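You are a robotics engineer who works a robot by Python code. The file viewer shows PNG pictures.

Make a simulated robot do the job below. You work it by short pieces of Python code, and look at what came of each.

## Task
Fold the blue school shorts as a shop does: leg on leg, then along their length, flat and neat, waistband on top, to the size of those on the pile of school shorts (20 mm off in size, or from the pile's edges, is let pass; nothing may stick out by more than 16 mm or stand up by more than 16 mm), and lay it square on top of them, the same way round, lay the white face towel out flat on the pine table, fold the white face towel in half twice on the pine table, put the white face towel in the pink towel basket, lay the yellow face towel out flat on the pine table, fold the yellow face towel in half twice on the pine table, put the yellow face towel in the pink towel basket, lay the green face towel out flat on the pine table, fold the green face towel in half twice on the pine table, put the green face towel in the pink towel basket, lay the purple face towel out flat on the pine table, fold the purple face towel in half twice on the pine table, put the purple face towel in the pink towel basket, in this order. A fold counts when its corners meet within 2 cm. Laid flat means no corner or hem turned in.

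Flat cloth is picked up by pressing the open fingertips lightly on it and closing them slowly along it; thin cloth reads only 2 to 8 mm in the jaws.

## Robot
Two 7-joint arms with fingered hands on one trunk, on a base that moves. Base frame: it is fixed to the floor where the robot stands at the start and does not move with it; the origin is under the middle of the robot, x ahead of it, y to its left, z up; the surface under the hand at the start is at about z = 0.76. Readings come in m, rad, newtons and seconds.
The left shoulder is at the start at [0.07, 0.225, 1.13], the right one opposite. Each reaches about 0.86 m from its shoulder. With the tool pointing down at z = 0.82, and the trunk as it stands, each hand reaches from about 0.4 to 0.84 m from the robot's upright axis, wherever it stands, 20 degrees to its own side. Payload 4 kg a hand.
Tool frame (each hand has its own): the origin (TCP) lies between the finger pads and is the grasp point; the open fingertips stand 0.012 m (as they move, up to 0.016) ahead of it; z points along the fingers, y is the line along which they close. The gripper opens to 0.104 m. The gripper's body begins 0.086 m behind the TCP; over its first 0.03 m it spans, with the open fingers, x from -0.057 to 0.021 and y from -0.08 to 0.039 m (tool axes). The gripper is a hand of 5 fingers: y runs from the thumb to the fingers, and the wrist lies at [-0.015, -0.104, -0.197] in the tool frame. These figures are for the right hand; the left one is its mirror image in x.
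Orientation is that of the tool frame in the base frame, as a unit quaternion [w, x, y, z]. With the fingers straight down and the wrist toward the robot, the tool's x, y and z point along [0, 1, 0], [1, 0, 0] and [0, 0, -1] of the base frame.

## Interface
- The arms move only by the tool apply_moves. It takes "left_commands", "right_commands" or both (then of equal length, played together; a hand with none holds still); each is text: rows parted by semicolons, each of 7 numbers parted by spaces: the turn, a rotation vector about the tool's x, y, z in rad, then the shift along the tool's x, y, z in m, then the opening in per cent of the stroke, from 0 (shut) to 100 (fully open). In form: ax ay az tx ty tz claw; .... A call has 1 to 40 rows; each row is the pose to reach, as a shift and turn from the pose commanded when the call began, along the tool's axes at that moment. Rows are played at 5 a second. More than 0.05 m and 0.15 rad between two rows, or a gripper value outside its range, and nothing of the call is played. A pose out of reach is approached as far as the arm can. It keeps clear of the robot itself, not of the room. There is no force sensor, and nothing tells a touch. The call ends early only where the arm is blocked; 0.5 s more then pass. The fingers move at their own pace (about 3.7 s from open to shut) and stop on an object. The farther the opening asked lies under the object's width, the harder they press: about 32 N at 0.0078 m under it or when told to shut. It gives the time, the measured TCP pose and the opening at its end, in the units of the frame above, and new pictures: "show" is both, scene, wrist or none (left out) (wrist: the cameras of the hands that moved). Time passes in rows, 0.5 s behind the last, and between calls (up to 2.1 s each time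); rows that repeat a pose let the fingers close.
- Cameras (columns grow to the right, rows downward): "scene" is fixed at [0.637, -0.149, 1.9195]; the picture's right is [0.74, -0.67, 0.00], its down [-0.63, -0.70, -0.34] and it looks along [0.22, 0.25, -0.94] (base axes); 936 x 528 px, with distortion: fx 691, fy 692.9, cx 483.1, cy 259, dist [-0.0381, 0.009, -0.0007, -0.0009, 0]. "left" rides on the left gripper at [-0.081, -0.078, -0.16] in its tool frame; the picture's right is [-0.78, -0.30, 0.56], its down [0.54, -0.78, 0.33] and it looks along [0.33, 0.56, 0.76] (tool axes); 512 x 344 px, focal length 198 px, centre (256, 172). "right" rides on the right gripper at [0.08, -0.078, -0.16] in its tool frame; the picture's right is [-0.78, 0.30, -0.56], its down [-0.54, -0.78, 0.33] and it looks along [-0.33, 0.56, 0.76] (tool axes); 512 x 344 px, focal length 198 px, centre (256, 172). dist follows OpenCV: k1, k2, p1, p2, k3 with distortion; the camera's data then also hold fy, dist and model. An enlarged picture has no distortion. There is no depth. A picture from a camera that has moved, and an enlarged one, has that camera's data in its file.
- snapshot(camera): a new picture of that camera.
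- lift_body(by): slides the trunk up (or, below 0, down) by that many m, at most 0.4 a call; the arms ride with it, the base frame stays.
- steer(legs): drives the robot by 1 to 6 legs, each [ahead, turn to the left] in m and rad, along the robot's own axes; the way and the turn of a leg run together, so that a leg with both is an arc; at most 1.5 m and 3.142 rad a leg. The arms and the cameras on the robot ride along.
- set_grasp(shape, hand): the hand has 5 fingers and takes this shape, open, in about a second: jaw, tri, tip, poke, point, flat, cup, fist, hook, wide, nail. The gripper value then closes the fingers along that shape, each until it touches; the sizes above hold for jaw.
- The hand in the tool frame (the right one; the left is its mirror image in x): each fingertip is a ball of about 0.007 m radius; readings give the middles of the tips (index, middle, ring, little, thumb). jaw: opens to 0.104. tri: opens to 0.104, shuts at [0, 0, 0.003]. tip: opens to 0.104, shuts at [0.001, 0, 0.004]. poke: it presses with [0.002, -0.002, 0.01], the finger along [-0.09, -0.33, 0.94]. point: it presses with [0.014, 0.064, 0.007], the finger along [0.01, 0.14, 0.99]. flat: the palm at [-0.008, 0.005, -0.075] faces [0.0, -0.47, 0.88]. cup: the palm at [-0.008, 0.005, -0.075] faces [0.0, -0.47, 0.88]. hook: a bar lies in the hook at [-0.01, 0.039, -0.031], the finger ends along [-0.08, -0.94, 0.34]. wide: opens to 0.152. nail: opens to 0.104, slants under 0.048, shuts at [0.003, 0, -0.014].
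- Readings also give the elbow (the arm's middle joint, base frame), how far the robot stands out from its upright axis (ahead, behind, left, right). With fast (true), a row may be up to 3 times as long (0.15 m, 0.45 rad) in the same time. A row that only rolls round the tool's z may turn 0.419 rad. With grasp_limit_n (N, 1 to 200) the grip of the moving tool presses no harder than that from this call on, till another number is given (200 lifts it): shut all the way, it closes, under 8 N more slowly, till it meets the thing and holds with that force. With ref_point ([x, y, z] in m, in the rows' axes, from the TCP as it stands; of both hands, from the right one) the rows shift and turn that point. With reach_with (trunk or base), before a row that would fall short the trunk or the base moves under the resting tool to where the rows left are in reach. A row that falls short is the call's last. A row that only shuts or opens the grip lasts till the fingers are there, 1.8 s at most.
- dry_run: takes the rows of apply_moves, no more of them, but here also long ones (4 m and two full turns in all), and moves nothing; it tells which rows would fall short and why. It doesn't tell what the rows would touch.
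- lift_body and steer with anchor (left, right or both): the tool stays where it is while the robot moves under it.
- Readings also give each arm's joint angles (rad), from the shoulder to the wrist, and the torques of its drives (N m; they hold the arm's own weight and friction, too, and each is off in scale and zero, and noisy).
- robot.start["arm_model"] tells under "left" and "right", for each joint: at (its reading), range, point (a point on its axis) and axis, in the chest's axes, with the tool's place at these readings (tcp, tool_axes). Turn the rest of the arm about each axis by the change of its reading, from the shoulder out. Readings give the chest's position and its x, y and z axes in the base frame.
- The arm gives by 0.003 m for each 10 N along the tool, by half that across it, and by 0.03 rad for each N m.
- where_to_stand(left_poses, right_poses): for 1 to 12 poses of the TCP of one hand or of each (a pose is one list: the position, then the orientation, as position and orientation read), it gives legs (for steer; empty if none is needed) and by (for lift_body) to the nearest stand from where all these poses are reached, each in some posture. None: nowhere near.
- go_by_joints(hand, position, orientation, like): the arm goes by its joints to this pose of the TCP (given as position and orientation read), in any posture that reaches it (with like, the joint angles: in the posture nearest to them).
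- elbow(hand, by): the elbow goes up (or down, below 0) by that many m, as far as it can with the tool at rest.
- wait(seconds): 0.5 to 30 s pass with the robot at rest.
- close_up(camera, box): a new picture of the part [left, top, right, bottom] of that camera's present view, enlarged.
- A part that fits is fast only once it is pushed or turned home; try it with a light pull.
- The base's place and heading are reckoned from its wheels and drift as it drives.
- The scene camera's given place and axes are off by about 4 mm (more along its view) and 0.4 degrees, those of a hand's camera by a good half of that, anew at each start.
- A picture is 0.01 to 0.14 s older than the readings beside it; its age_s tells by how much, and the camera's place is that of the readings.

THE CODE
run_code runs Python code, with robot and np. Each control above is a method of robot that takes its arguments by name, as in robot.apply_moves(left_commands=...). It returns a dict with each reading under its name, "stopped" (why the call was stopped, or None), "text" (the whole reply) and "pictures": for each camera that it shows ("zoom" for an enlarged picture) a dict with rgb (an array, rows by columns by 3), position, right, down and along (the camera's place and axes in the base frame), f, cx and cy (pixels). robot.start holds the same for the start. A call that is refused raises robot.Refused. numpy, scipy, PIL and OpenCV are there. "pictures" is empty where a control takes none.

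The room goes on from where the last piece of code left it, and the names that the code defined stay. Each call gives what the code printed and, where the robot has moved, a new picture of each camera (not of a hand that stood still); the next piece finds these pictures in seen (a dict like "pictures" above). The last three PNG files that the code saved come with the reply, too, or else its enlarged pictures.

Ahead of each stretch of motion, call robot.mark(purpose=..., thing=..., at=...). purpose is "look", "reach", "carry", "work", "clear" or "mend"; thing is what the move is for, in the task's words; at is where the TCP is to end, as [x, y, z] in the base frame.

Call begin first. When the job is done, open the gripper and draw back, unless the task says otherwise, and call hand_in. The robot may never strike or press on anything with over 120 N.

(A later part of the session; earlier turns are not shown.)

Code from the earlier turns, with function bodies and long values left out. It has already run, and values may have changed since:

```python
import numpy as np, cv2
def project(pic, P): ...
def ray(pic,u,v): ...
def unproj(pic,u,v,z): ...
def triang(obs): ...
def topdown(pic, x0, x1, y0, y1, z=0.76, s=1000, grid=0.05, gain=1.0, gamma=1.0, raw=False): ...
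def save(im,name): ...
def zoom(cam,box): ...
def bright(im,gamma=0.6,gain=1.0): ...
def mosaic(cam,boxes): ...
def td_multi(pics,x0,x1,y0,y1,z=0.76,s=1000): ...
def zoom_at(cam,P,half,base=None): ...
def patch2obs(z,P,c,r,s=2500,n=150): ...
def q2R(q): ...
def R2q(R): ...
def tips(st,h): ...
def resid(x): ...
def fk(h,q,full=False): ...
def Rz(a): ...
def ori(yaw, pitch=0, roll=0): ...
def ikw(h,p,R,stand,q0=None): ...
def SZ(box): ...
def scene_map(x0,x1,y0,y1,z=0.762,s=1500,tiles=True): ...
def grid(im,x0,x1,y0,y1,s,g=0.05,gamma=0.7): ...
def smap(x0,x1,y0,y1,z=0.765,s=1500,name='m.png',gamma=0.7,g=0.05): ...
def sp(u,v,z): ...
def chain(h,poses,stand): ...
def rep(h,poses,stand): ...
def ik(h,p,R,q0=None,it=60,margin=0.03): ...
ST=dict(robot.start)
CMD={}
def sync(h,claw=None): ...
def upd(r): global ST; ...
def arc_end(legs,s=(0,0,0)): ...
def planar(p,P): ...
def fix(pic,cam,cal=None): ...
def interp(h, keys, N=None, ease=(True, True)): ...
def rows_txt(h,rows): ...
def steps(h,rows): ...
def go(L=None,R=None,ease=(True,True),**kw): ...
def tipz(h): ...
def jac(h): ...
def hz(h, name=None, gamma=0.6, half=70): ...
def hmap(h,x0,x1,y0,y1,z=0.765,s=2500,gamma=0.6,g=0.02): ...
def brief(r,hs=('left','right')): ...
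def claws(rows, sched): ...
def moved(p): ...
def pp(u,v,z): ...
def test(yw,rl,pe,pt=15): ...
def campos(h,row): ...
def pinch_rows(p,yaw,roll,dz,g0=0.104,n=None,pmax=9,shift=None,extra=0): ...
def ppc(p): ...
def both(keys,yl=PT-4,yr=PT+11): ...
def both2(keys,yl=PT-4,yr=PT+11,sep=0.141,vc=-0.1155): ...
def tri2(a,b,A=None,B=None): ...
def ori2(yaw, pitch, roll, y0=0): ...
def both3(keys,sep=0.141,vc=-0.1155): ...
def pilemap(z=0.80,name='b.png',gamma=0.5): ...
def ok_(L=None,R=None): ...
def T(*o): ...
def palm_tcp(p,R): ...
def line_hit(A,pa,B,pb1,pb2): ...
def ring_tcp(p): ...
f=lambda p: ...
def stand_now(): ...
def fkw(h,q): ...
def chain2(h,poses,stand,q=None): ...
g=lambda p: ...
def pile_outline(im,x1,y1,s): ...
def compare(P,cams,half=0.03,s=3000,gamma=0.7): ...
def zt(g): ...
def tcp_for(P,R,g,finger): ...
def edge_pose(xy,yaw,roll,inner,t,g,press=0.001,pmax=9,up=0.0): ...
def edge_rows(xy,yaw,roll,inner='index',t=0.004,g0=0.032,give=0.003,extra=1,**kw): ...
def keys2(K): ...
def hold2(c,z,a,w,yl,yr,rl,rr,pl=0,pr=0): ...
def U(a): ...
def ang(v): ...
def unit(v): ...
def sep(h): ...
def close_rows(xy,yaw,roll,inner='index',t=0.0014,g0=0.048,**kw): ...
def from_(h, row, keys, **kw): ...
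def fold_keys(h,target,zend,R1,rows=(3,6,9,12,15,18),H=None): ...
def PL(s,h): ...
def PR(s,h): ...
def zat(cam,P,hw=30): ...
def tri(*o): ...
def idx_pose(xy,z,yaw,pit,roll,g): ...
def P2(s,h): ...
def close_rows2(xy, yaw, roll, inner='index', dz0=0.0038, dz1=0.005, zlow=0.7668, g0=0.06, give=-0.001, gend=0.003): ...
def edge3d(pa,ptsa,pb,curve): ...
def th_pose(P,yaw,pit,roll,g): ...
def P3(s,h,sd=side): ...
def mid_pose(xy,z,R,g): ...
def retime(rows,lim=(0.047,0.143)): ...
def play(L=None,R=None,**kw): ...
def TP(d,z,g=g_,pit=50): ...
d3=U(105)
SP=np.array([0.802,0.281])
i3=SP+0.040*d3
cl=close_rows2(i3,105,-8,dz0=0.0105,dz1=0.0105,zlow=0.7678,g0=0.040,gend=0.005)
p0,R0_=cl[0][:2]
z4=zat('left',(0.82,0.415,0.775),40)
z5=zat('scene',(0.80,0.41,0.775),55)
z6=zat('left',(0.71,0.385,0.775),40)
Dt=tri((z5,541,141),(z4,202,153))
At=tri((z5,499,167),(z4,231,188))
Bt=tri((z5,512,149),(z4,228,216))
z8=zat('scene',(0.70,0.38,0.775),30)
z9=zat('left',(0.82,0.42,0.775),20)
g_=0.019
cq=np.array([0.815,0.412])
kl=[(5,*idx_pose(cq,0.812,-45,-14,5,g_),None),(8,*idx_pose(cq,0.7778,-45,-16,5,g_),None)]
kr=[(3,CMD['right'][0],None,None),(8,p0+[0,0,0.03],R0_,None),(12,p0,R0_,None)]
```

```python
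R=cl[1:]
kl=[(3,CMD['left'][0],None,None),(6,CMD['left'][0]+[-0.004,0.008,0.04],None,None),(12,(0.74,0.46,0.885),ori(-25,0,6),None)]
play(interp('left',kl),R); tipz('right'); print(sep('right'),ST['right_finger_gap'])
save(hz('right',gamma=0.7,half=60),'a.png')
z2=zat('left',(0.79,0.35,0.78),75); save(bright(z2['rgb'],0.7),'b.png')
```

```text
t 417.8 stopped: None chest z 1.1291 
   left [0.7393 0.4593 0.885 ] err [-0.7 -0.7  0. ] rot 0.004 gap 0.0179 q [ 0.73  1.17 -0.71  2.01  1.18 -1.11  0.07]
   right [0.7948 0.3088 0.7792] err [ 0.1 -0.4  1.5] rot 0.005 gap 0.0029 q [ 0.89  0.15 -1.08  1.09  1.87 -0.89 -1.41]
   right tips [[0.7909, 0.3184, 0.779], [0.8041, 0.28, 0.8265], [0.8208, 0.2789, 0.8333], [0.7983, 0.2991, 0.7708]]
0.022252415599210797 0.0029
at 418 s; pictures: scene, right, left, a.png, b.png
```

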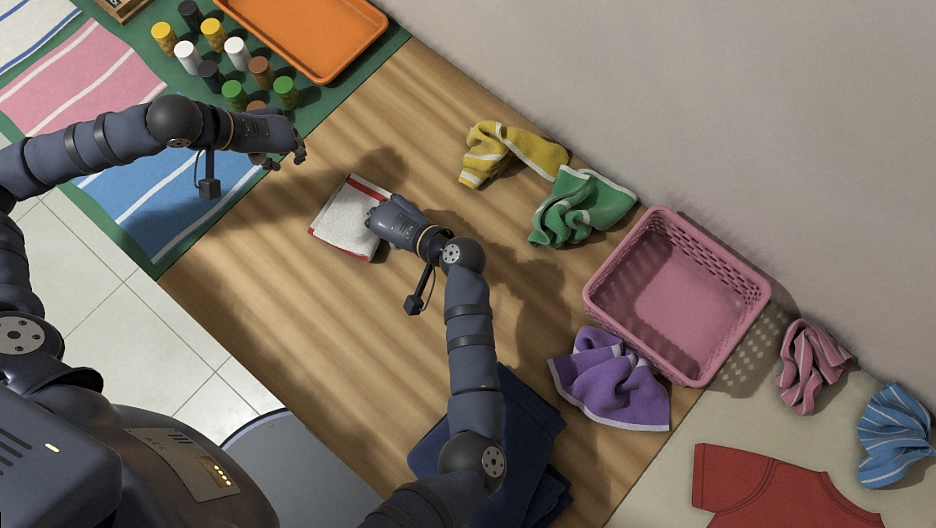

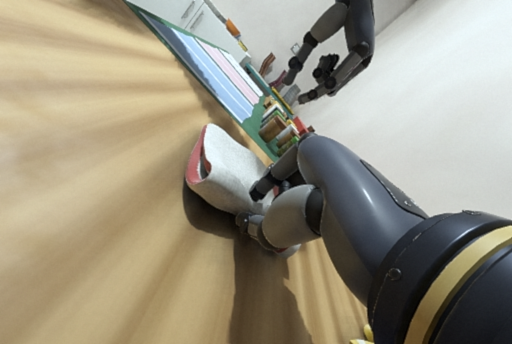

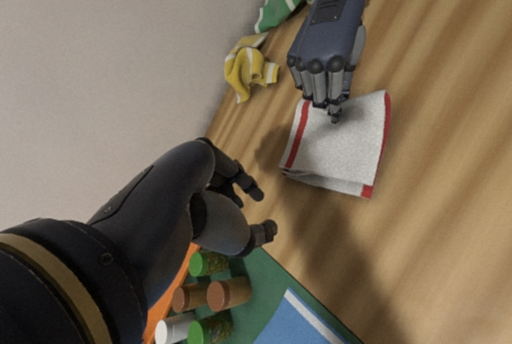

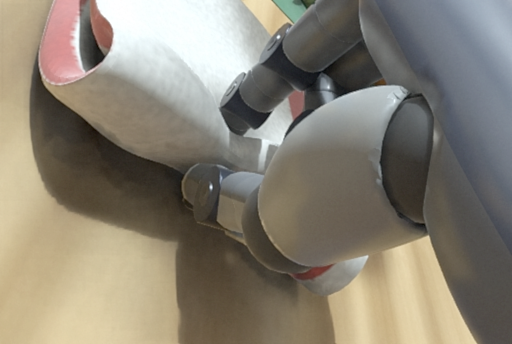

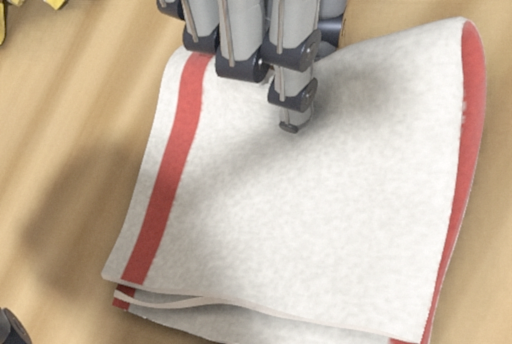

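```python
kr=[(4,(0.80,0.29,0.85),ori(100,38,-6),None),(11,(0.865,0.11,0.965),ori(58,45,-3),None),(20,(1.015,-0.125,0.985),ori(8,45,0),None)]
desc=[(25,(1.07,-0.128,0.885),ori(7,30,0),None),(31,(1.03,-0.133,0.795),ori(7,-8,0),None)]
print(ok_(None,interp('right',kr+desc)))
robot.mark(purpose='carry',thing='white face towel',at=[1.03,-0.133,0.795])
go(None,kr); print(sep('right'))
save(hz('right',gamma=0.7,half=80),'a.png')
z2=zat('left',(1.04,-0.125,0.93),55); save(bright(z2['rgb'],0.7),'b.png')
z5=zat('scene',(1.06,-0.125,0.90),130); save(z5['rgb'],'c.png')
```

```text
ok
t 422.2 stopped: None chest z 1.129 
   right [ 1.0151 -0.1254  0.9853] err [ 0.1 -0.4  0.3] rot 0.004 gap 0.0000 q [ 0.52  0.69 -0.26  1.78  0.24 -0.74  0.53]
0.0210492280143477
at 424 s; pictures: scene, right, a.png, b.png, c.png
```

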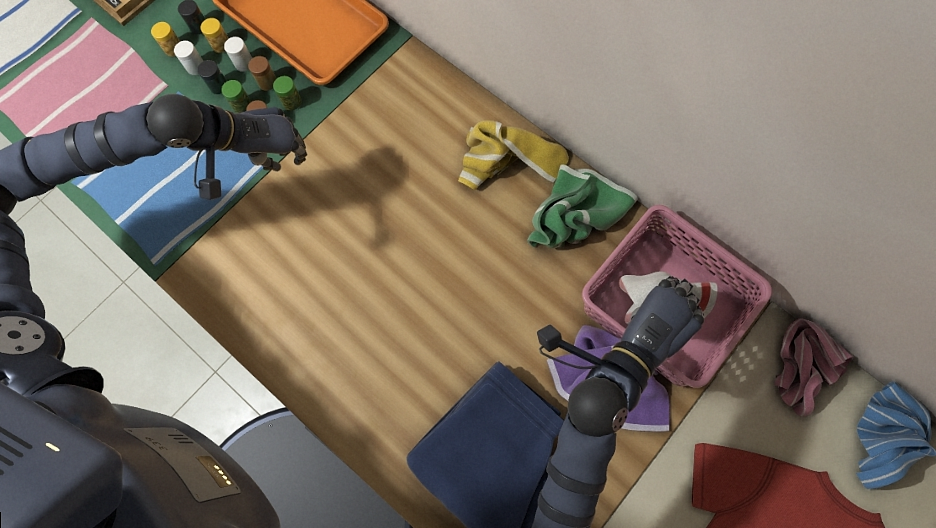

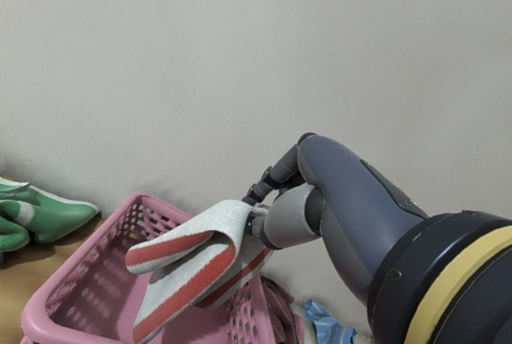

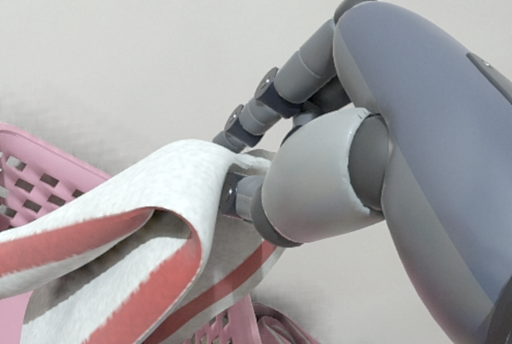

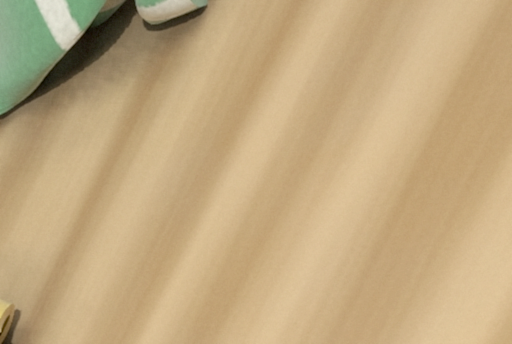

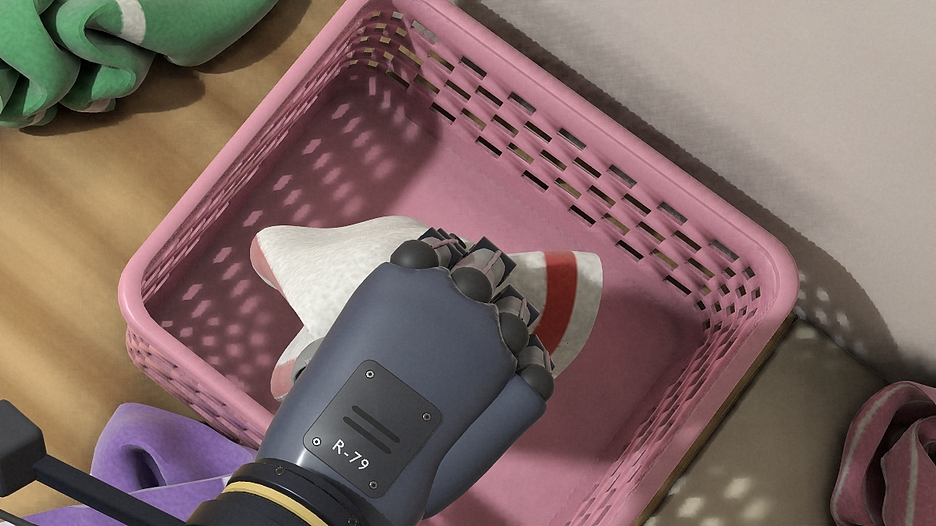

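```python
pr=fix(robot.snapshot(camera='right')['pictures']['right'],'right')
print('flap tube end',tri((pr,128,262),(z5,256,250)))
print('spine tube',tri((pr,237,248),(z5,274,385)))
o,dv=ray(pr,136,338) if isinstance(ray(pr,136,338),tuple) else (pr['position'],ray(pr,136,338))
for y in (-0.05,-0.06,-0.07,-0.08): print(y,(o+dv*(y-o[1])/dv[1]).round(3))
o,dv=ray(pr,197,303) if isinstance(ray(pr,197,303),tuple) else (pr['position'],ray(pr,197,303))
for y in (-0.17,-0.18): print('far side',y,(o+dv*(y-o[1])/dv[1]).round(3))
def BK(x,z): return (x,-0.128+(x-1.067)*0.123,z)
desc=[(4,BK(1.085,0.945),ori(7,50,0),None),(8,BK(1.122,0.882),ori(7,45,0),None),(12,BK(1.07,0.848),ori(7,22,0),None),(16,BK(1.028,0.812),ori(7,0,0),None),(19,BK(1.016,0.798),ori(7,-9,0),None)]
R=interp('right',desc); print(ok_(None,R))
pts=np.array([[0,-0.08,-0.086],[0,-0.06,-0.06],[0,-0.04,-0.04],[0,-0.085,-0.12],[0,-0.15,-0.197]])
for i in range(5,19,2): print(i,[(round(q[0],3),round(q[2],3)) for q in R[i][0]+pts@R[i][1].T])
```

```text
flap tube end (array([ 1.0049, -0.0589,  0.8772]), np.float64(0.0010572619475704215))
spine tube (array([ 0.9327, -0.1094,  0.986 ]), np.float64(0.0020272447680900396))
-0.05 [ 0.755 -0.05   1.156]
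-0.06 [ 0.796 -0.06   1.098]
-0.07 [ 0.837 -0.07   1.04 ]
-0.08 [ 0.878 -0.08   0.982]
far side -0.17 [ 1.081 -0.17   0.796]
far side -0.18 [ 1.105 -0.18   0.771]
ok
5 [(np.float64(0.993), np.float64(0.91)), (np.float64(1.025), np.float64(0.908)), (np.float64(1.054), np.float64(0.909)), (np.float64(0.964), np.float64(0.929)), (np.float64(0.864), np.float64(0.931))]
7 [(np.float64(1.005), np.float64(0.886)), (np.float64(1.038), np.float64(0.882)), (np.float64(1.066), np.float64(0.882)), (np.float64(0.978), np.float64(0.907)), (np.float64(0.878), np.float64(0.915))]
9 [(np.float64(0.988), np.float64(0.888)), (np.float64(1.019), np.float64(0.878)), (np.float64(1.046), np.float64(0.873)), (np.float64(0.964), np.float64(0.913)), (np.float64(0.867), np.float64(0.938))]
11 [(np.float64(0.964), np.float64(0.898)), (np.float64(0.992), np.float64(0.881)), (np.float64(1.018), np.float64(0.87)), (np.float64(0.947), np.float64(0.927)), (np.float64(0.859), np.float64(0.974))]
13 [(np.float64(0.953), np.float64(0.899)), (np.float64(0.977), np.float64(0.877)), (np.float64(1.0), np.float64(0.861)), (np.float64(0.942), np.float64(0.932)), (np.float64(0.865), np.float64(0.996))]
15 [(np.float64(0.949), np.float64(0.898)), (np.float64(0.968), np.float64(0.872)), (np.float64(0.988), np.float64(0.852)), (np.float64(0.944), np.float64(0.932)), (np.float64(0.879), np.float64(1.009))]
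17 [(np.float64(0.95), np.float64(0.896)), (np.float64(0.967), np.float64(0.868)), (np.float64(0.984), np.float64(0.845)), (np.float64(0.95), np.float64(0.93)), (np.float64(0.896), np.float64(1.015))]
at 426 s; pictures: scene
```

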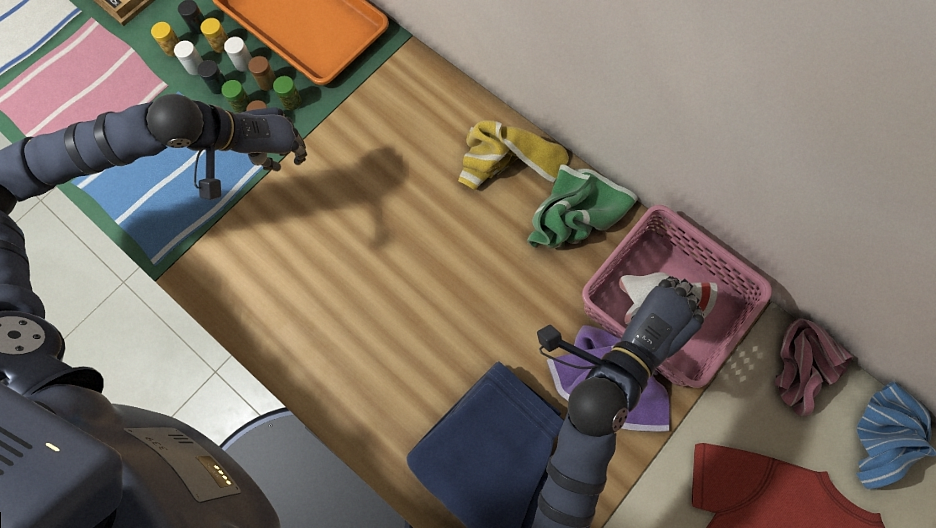

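```python
desc=[(4,BK(1.085,0.962),ori(7,50,0),None),(7,BK(1.125,0.915),ori(7,50,0),None),(10,BK(1.138,0.872),ori(7,47,0),None),(13,BK(1.085,0.864),ori(7,36,0),None),(16,BK(1.04,0.85),ori(7,20,0),None),(19,BK(1.018,0.826),ori(7,3,0),None),(21,BK(1.016,0.808),ori(7,-5,0),None)]
R=interp('right',desc); print(ok_(None,R))
def rimclear(R):
    out=[]
    pts=np.array([[0,-0.02,-0.015],[0,-0.04,-0.04],[0,-0.06,-0.06],[0,-0.08,-0.086],[0,-0.085,-0.12],[0,-0.15,-0.197]])
    for p,Rm,c in R:
        Q=(p+pts@Rm.T)[:,[0,2]]; Q=np.concatenate([np.linspace(Q[i],Q[i+1],10) for i in range(len(Q)-1)])
        out.append(np.min(np.linalg.norm(Q-[0.963,0.857],axis=1))-0.006)
    return np.round(out,3)
print(rimclear(R))
play(None,R); print(sep('right'))
save(hz('right',gamma=0.6,half=100),'a.png')
z5=zat('scene',(1.06,-0.125,0.80),110); save(z5['rgb'],'c.png')
```

```text
ok
[0.119 0.111 0.102 0.093 0.083 0.072 0.062 0.048 0.036 0.03  0.034 0.029 0.025 0.024 0.022 0.02  0.017 0.012 0.008 0.005 0.003]
t 430.2 stopped: None chest z 1.1287 
   right [ 1.016  -0.134   0.8074] err [ 0.   0.3 -0.6] rot 0.004 gap 0.0000 q [ 0.91  0.58 -0.61  1.13  0.71 -1.22  0.25]
0.02045800576791394
at 430 s; pictures: scene, right, a.png, c.png
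```

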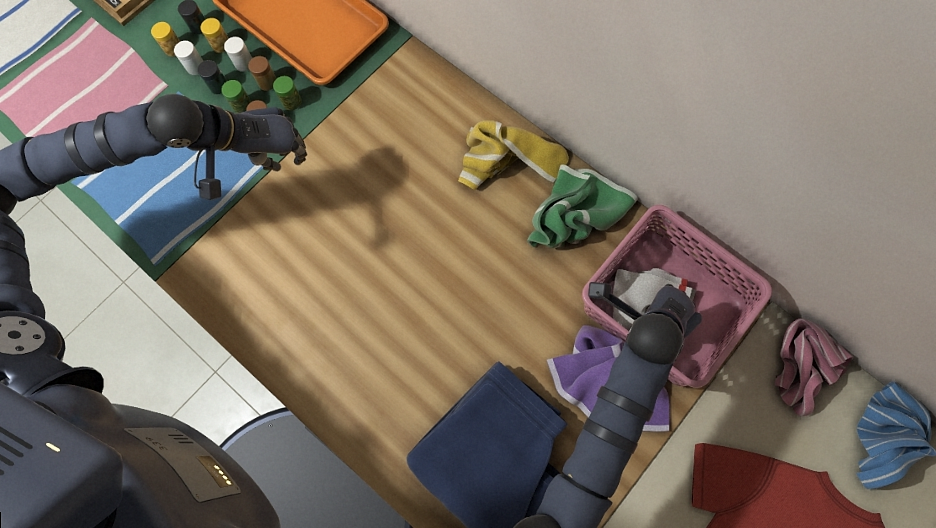

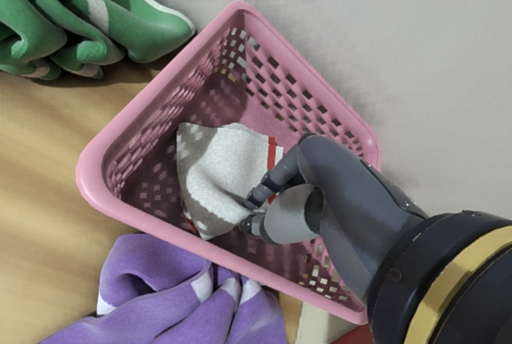

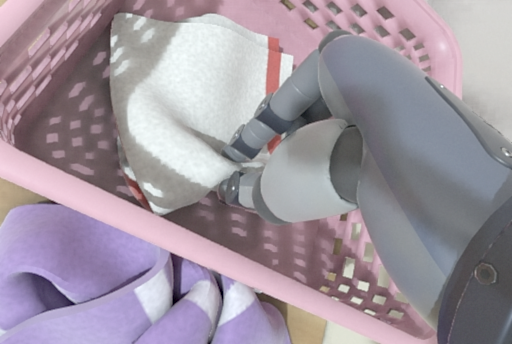

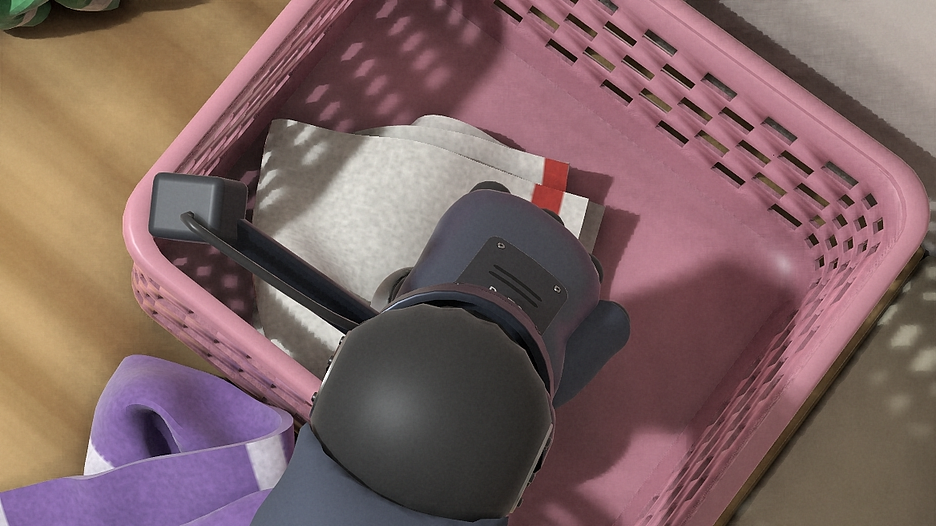

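```python
save(hmap('right',0.95,1.17,-0.22,0.0,0.778,3600,0.6,0.02),'a.png')
smap(0.95,1.17,-0.22,0.0,0.778,3600,'m.png',0.6,0.02)
save(bright(zoom('right',[150,105,300,255])['rgb'],0.55),'b.png')
```

```text
map: x=1.170-row/3600  y=0.000-col/3600
at 430 s; pictures: a.png, m.png, b.png
```

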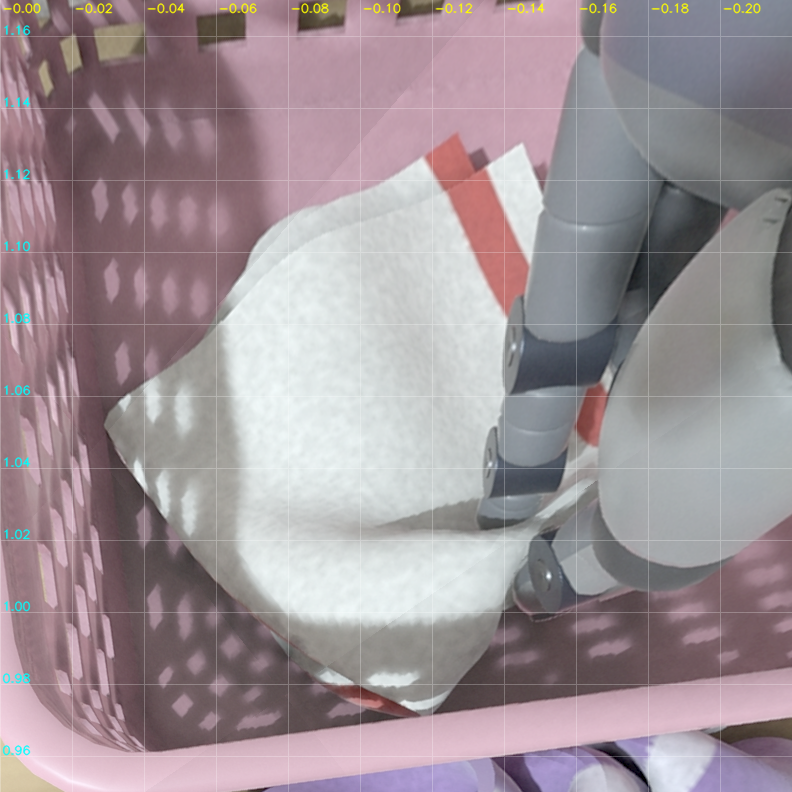

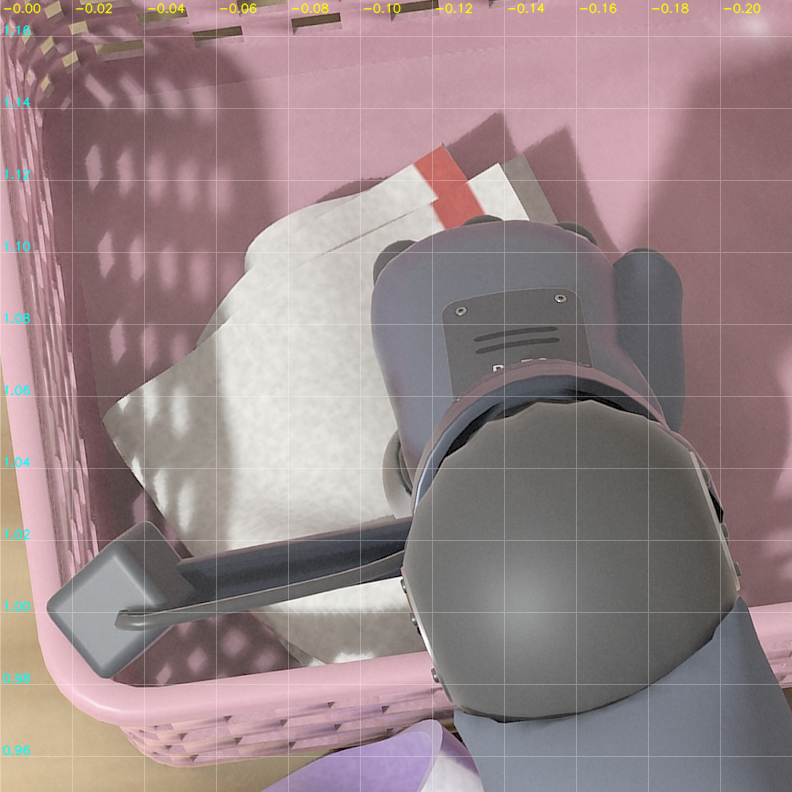

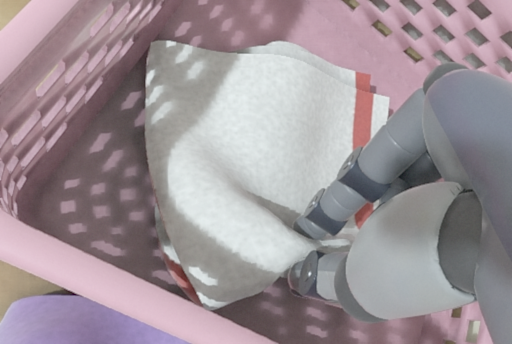

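```python
robot.mark(purpose='mend',thing='white face towel',at=[1.025,-0.135,0.905])
go(None,[(4,BK(1.024,0.86),ori(12,-3,0),None),(7,BK(1.025,0.905),ori(20,-3,0),None)]); print(sep('right'))
zr_=zoom('right',[110,130,330,330]); save(bright(zr_['rgb'],0.55),'a.png'); zr_=fix(zr_,'right')
z5=zat('scene',(1.04,-0.125,0.83),110); save(bright(z5['rgb'],0.7),'c.png')
```

```text
t 432.1 stopped: None chest z 1.1287 
   right [ 1.0253 -0.1333  0.905 ] err [ 0.3 -0.1  0. ] rot 0.004 gap 0.0000 q [ 1.07  0.61 -0.57  1.12  0.87 -1.34 -0.02]
0.018445866745696714
at 433 s; pictures: scene, right, a.png, c.png
```

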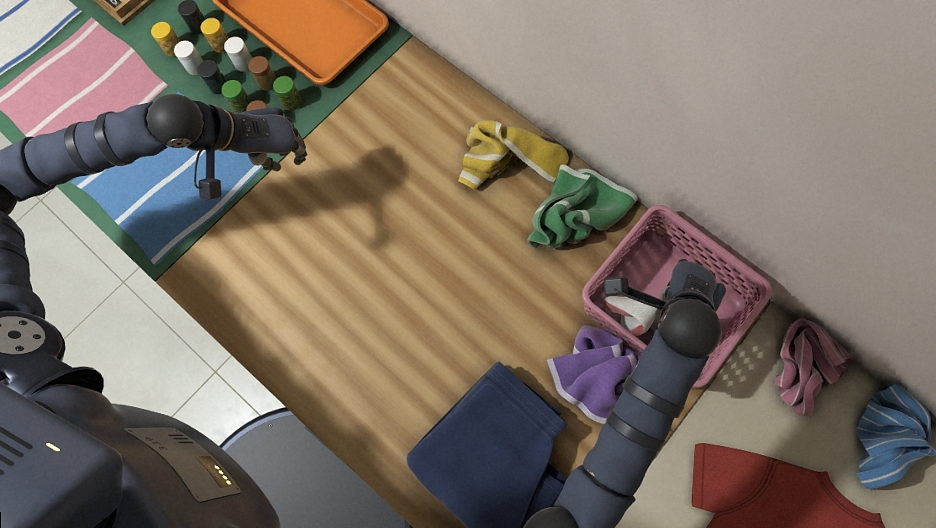

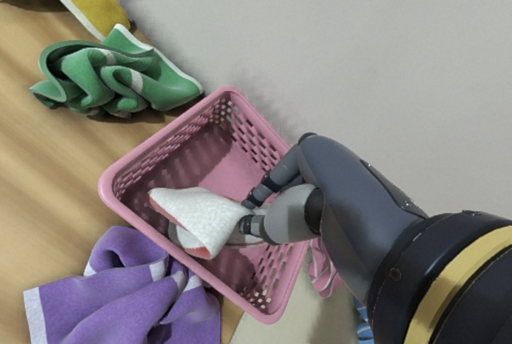

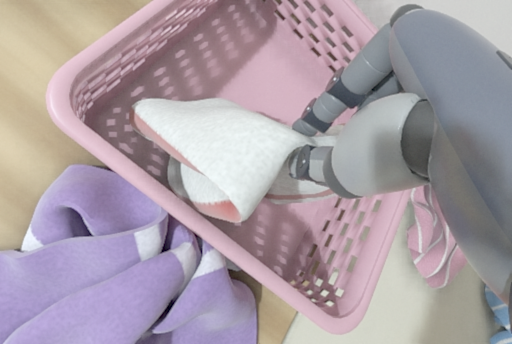

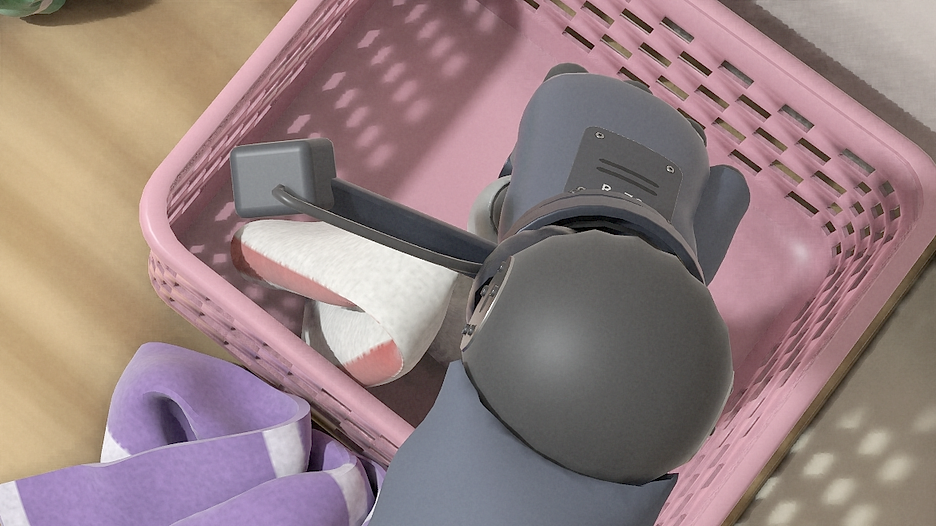

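```python
robot.mark(purpose='mend',thing='white face towel',at=[1.06,-0.133,0.905])
go(None,[(4,(1.062,-0.135,0.905),ori(20,3,0),None)]); print(sep('right'))
zr_=zoom('right',[120,150,320,300]); save(bright(zr_['rgb'],0.55),'a.png'); zr_=fix(zr_,'right')
z5=zat('scene',(1.03,-0.11,0.83),70); save(bright(z5['rgb'],0.7),'c.png')
```

```text
t 433.8 stopped: None chest z 1.1287 
   right [ 1.0626 -0.1354  0.9042] err [ 0.6 -0.4 -0.8] rot 0.004 gap 0.0000 q [ 1.09  0.56 -0.55  0.99  0.86 -1.19 -0.11]
0.018445866745696714
at 434 s; pictures: scene, right, a.png, c.png
```

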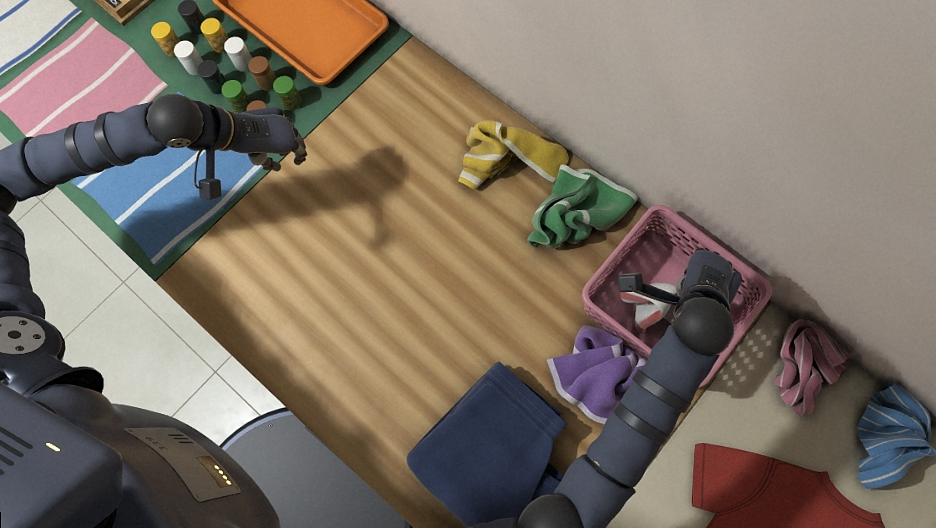

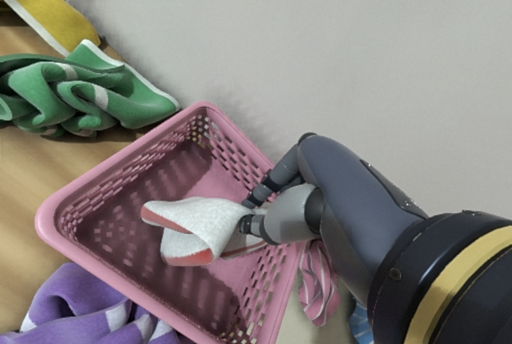

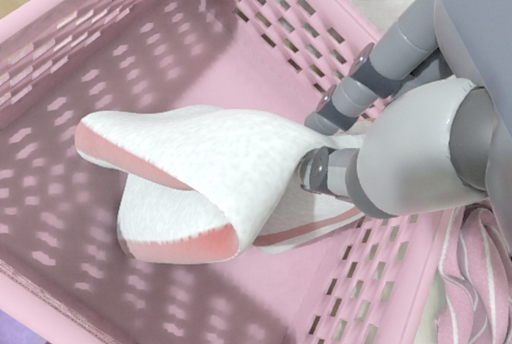

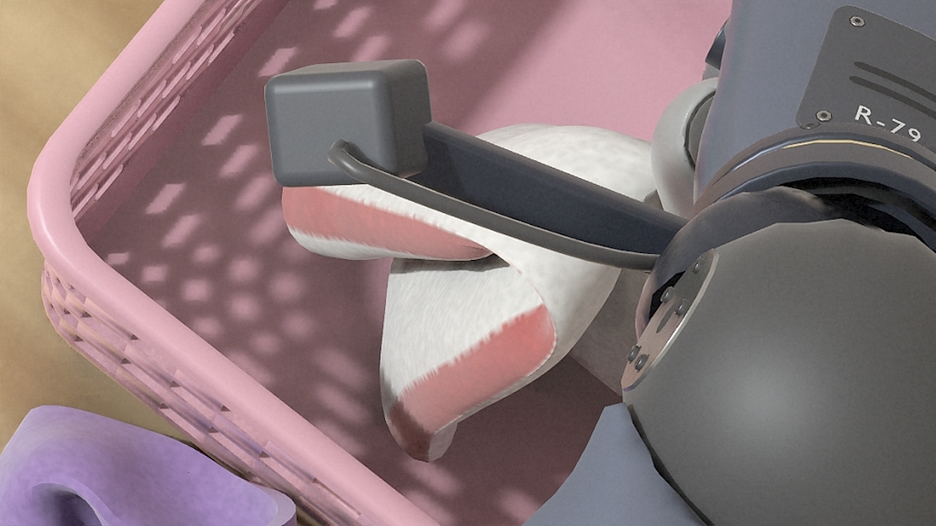

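```python
print('flap tube end',tri((zr_,77,135),(z5,285,205)))
print('base tube end',tri((zr_,120,240),(z5,392,420)))
print('spine left end',tri((zr_,238,245),(z5,555,335)))
print(CMD['right'][0])
pr=fix(robot.snapshot(camera='right')['pictures']['right'],'right'); print(pr['position'])
for uv in [(257,245),(270,252),(362,213)]:
    print(uv,[unproj(zr_,*uv,z).round(3) for z in (0.78,0.80,0.85,0.89)])
```

```text
flap tube end (array([ 1.0166, -0.0651,  0.8019]), np.float64(0.0013851582555207162))
base tube end (array([ 1.0051, -0.1213,  0.7709]), np.float64(0.0014444408666596646))
spine left end (array([ 1.0067, -0.1371,  0.8968]), np.float64(0.0004076092399428668))
[ 1.062 -0.135  0.905]
[ 0.9529 -0.089   1.0591]
(257, 245) [array([ 1.053, -0.181,  0.78 ]), array([ 1.046, -0.174,  0.8  ]), array([ 1.028, -0.158,  0.85 ]), array([ 1.014, -0.145,  0.89 ])]
(270, 252) [array([ 1.056, -0.191,  0.78 ]), array([ 1.048, -0.183,  0.8  ]), array([ 1.03 , -0.165,  0.85 ]), array([ 1.015, -0.151,  0.89 ])]
(362, 213) [array([ 1.124, -0.23 ,  0.78 ]), array([ 1.112, -0.22 ,  0.8  ]), array([ 1.081, -0.195,  0.85 ]), array([ 1.057, -0.175,  0.89 ])]
at 434 s; pictures: none, as the robot has not moved
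```

```python
kr=[(4,(1.035,-0.135,0.912),ori(-8,-8,0),None),(7,(1.048,-0.134,0.876),ori(-10,-8,0),None),(11,(1.098,-0.128,0.855),ori(-10,0,0),None),(14,(1.113,-0.126,0.822),ori(-10,8,0),None),(16,(1.114,-0.126,0.802),ori(-10,10,0),None)]
print(ok_(None,interp('right',kr)))
robot.mark(purpose='carry',thing='white face towel',at=[1.114,-0.126,0.802])
go(None,kr); print(sep('right'))
save(hmap('right',0.95,1.19,-0.24,0.0,0.778,3300,0.6,0.02),'a.png')
save(bright(zoom('right',[120,130,340,330])['rgb'],0.55),'b.png')
```

```text
ok
t 438.1 stopped: None chest z 1.1288 
   right [ 1.1141 -0.1263  0.8022] err [ 0.1 -0.3  0.2] rot 0.005 gap 0.0000 q [ 1.05  0.38 -0.7   0.72  0.35 -0.86  0.61]
0.02000674886132177
at 438 s; pictures: scene, right, a.png, b.png
```

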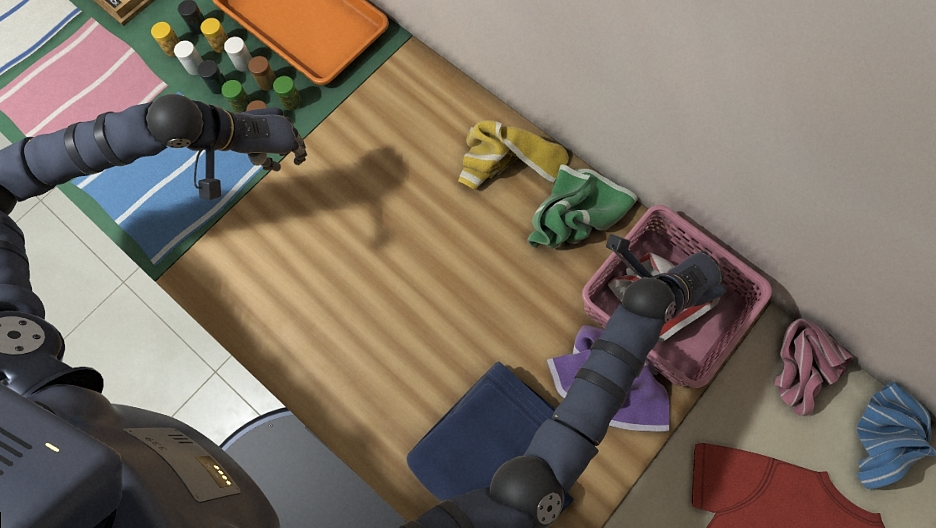

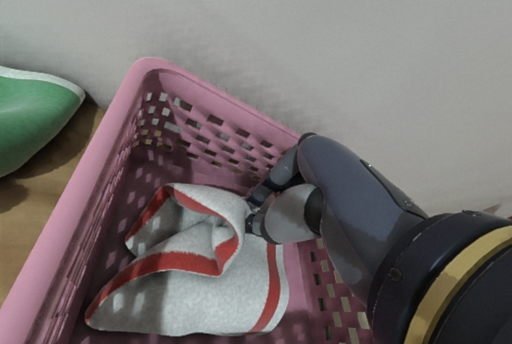

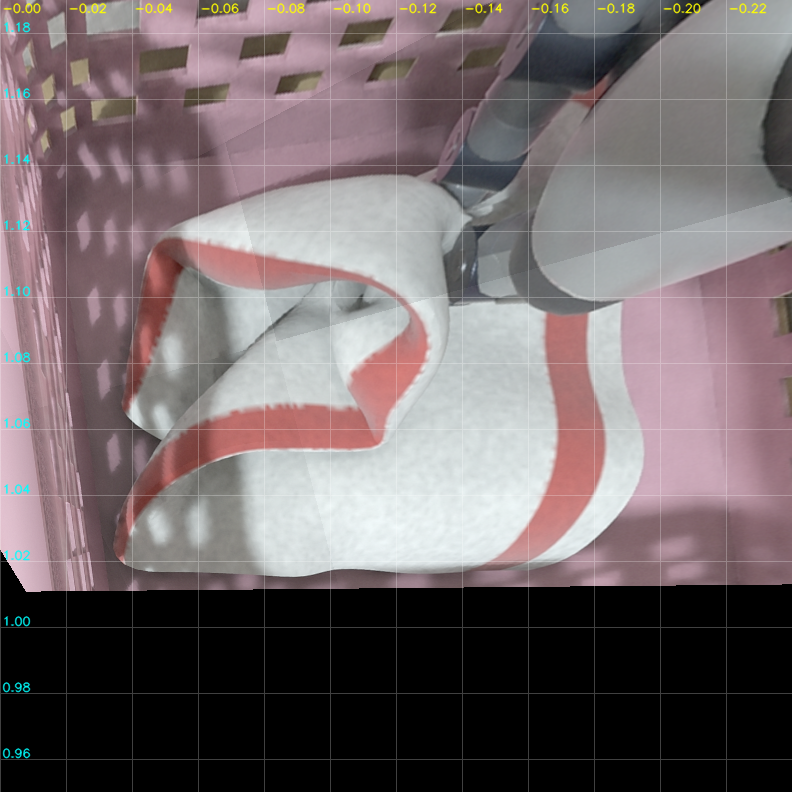

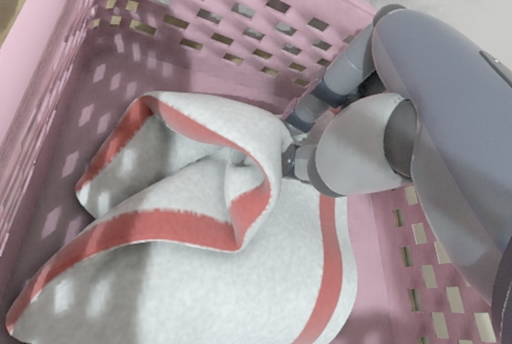

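```python
z5=zat('scene',(1.06,-0.125,0.79),85); save(bright(z5['rgb'],0.6),'c.png')
save(bright(zoom('right',[70,230,310,344])['rgb'],0.55),'b.png')
```

```text
at 438 s; pictures: c.png, b.png
```

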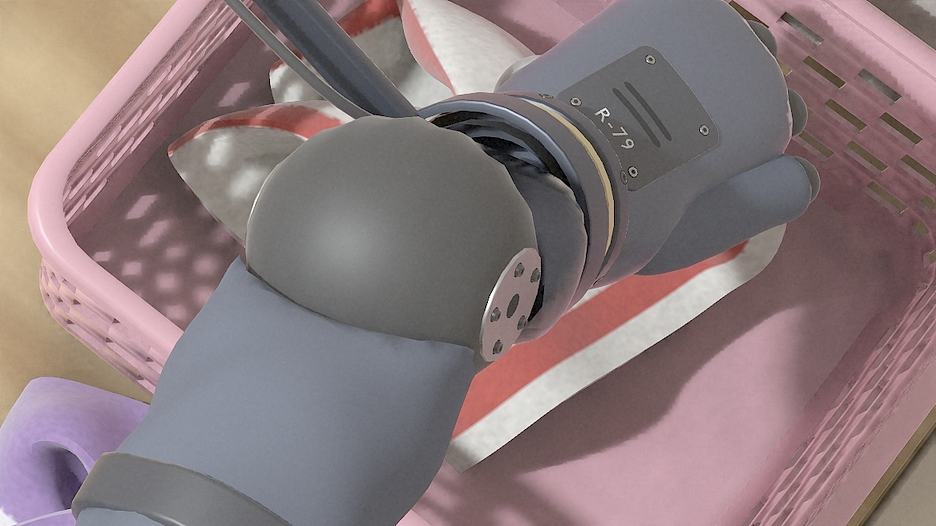

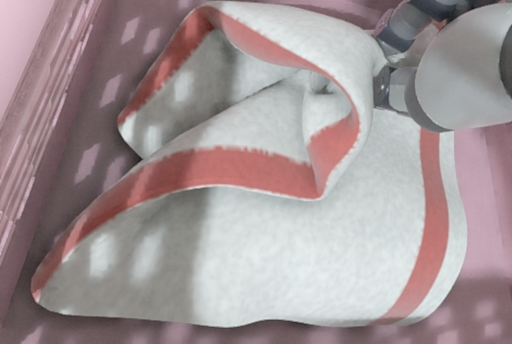

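```python
robot.mark(purpose='clear',thing='white face towel',at=[0.99,-0.10,0.94])
kr=[(2,(1.117,-0.126,0.805),ori(-10,11,0),None),(5,(1.113,-0.126,0.825),ori(-10,13,0),None),(9,(1.085,-0.122,0.89),ori(-4,15,0),None),(15,(0.975,-0.10,0.945),ori(10,15,0),None)]
play(None,claws(interp('right',kr),{1:22}))
save(hmap('right',0.95,1.19,-0.24,0.0,0.778,3300,0.6,0.02),'a.png')
z5=zat('scene',(1.06,-0.125,0.79),85); save(bright(z5['rgb'],0.6),'c.png')
```

```text
t 441.7 stopped: None chest z 1.1295 
   right [ 0.9748 -0.1002  0.9446] err [-0.2 -0.2 -0.4] rot 0.004 gap 0.0203 q [ 0.86  0.82 -0.62  1.73  0.66 -1.2   0.56]
at 442 s; pictures: scene, right, a.png, c.png
```

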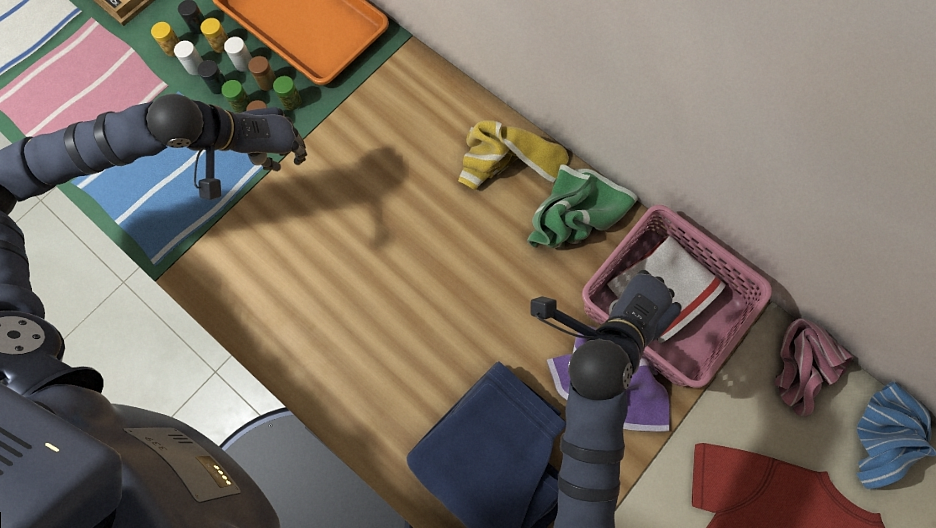

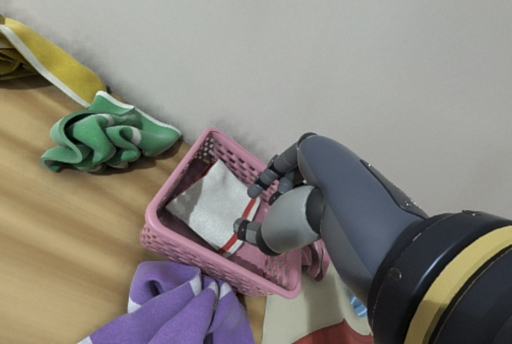

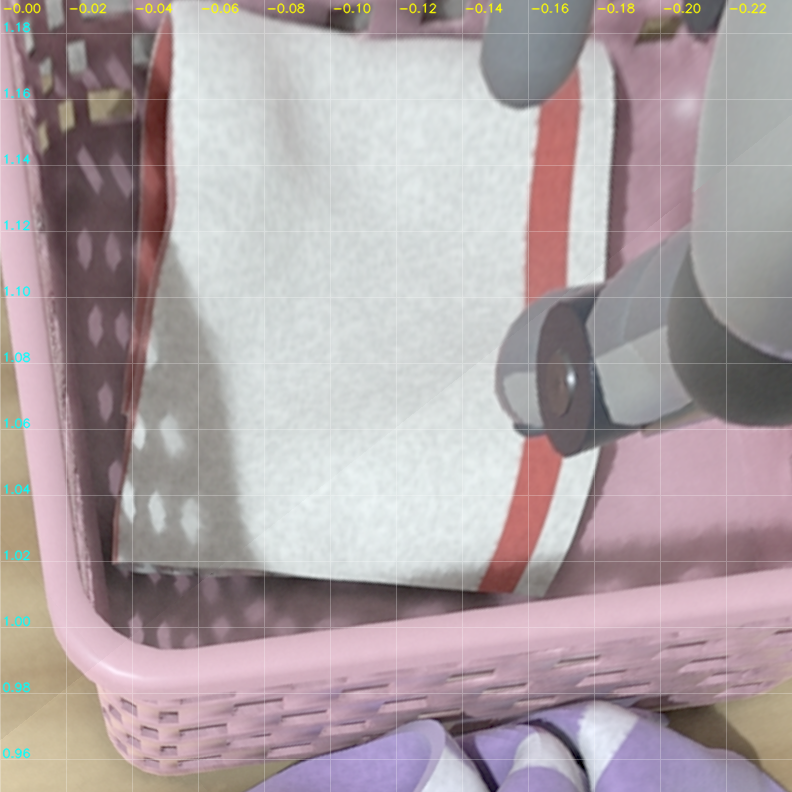

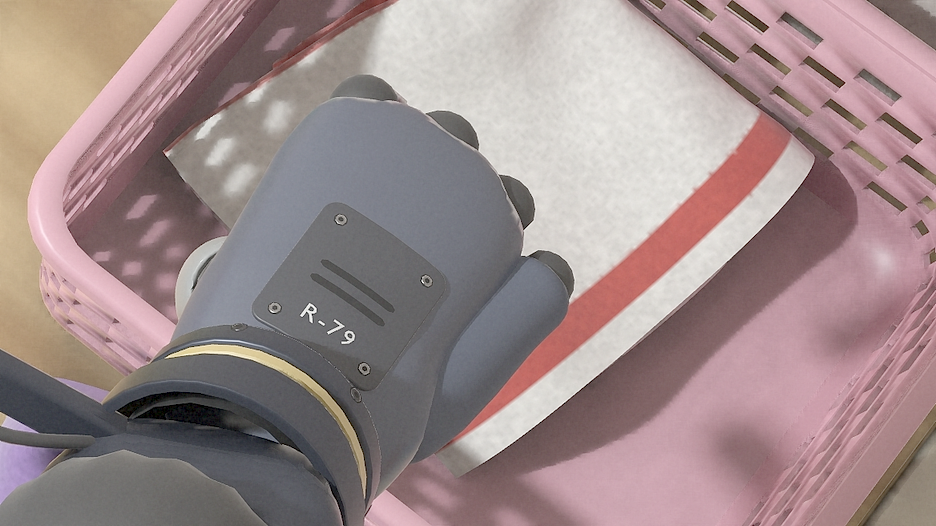

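```python
zr_=zoom('right',[150,145,285,265]); save(bright(zr_['rgb'],0.55),'a.png'); zr_=fix(zr_,'right')
zq=zoom('right',[158,155,232,225]); save(bright(zq['rgb'],0.5),'b.png'); zq=fix(zq,'right')
smap(0.95,1.19,-0.24,0.0,0.778,3300,'m.png',0.55,0.02)
```

```text
map: x=1.190-row/3300  y=0.000-col/3300
at 442 s; pictures: a.png, b.png, m.png
```

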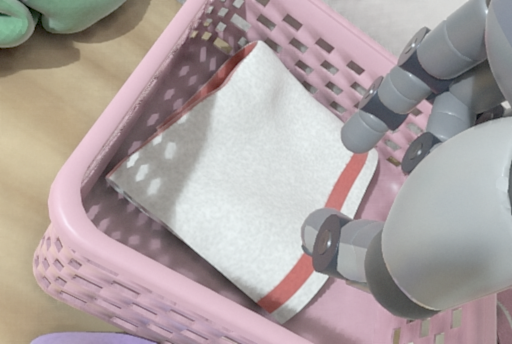

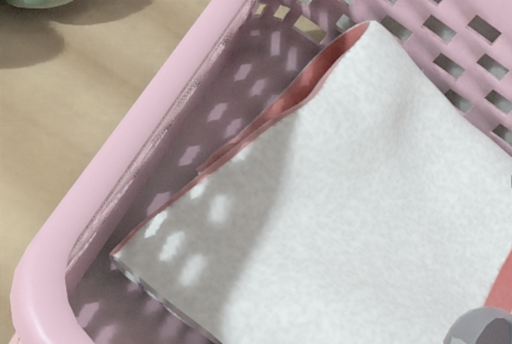

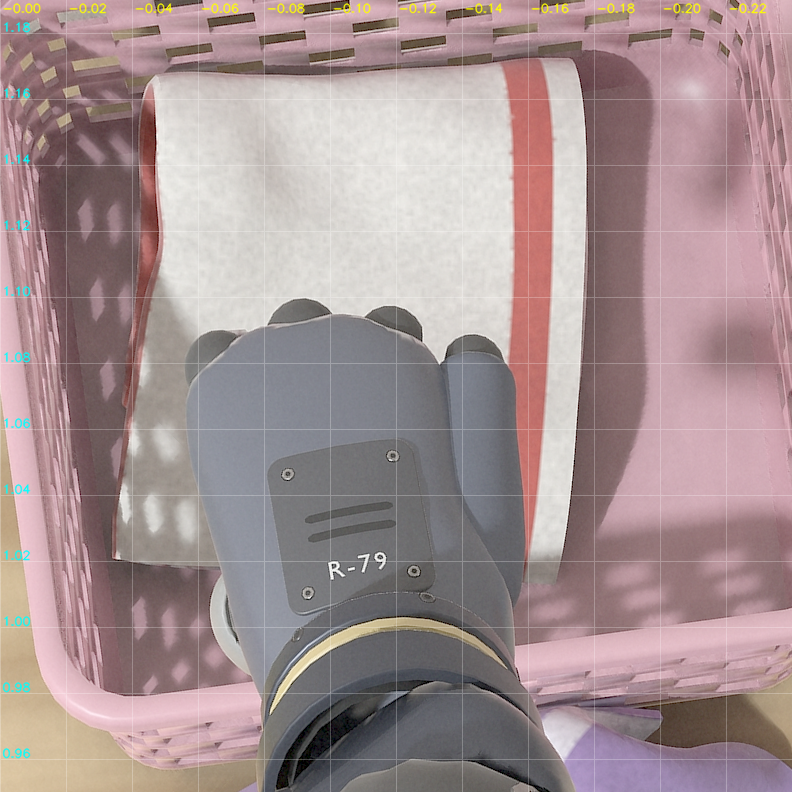

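```python
i4=np.array([1.087,-0.104])
cl=close_rows2(i4,0,0,dz0=0.0038,dz1=0.004,zlow=0.7745,g0=0.040); p0,R0_=cl[0][:2]
R=claws(interp('right',[(5,(1.055,-0.104,0.89),ori(2,6,0),None),(9,p0+[0,0,0.025],R0_,None),(12,p0,R0_,None)]),{0:38})
print(ok_(None,R+cl),rimclear(R)[-5:])
robot.mark(purpose='mend',thing='white face towel',at=p0.round(3).tolist())
play(None,R); tipz('right')
save(bright(zoom('right',[110,110,340,290])['rgb'],0.5),'b.png')
```

```text
ok [0.031 0.02  0.012 0.006 0.004]
t 444.5 stopped: None chest z 1.1296 
   right [ 1.0585 -0.104   0.7837] err [0.2 0.  4.1] rot 0.010 gap 0.0384 q [ 0.93  0.49 -0.72  1.    0.52 -0.98  0.48]
   right tips [[1.0848, -0.1046, 0.7816], [1.0512, -0.1115, 0.8308], [1.0469, -0.1288, 0.8385], [1.0315, -0.1044, 0.7785]]
at 444 s; pictures: scene, right, b.png
```

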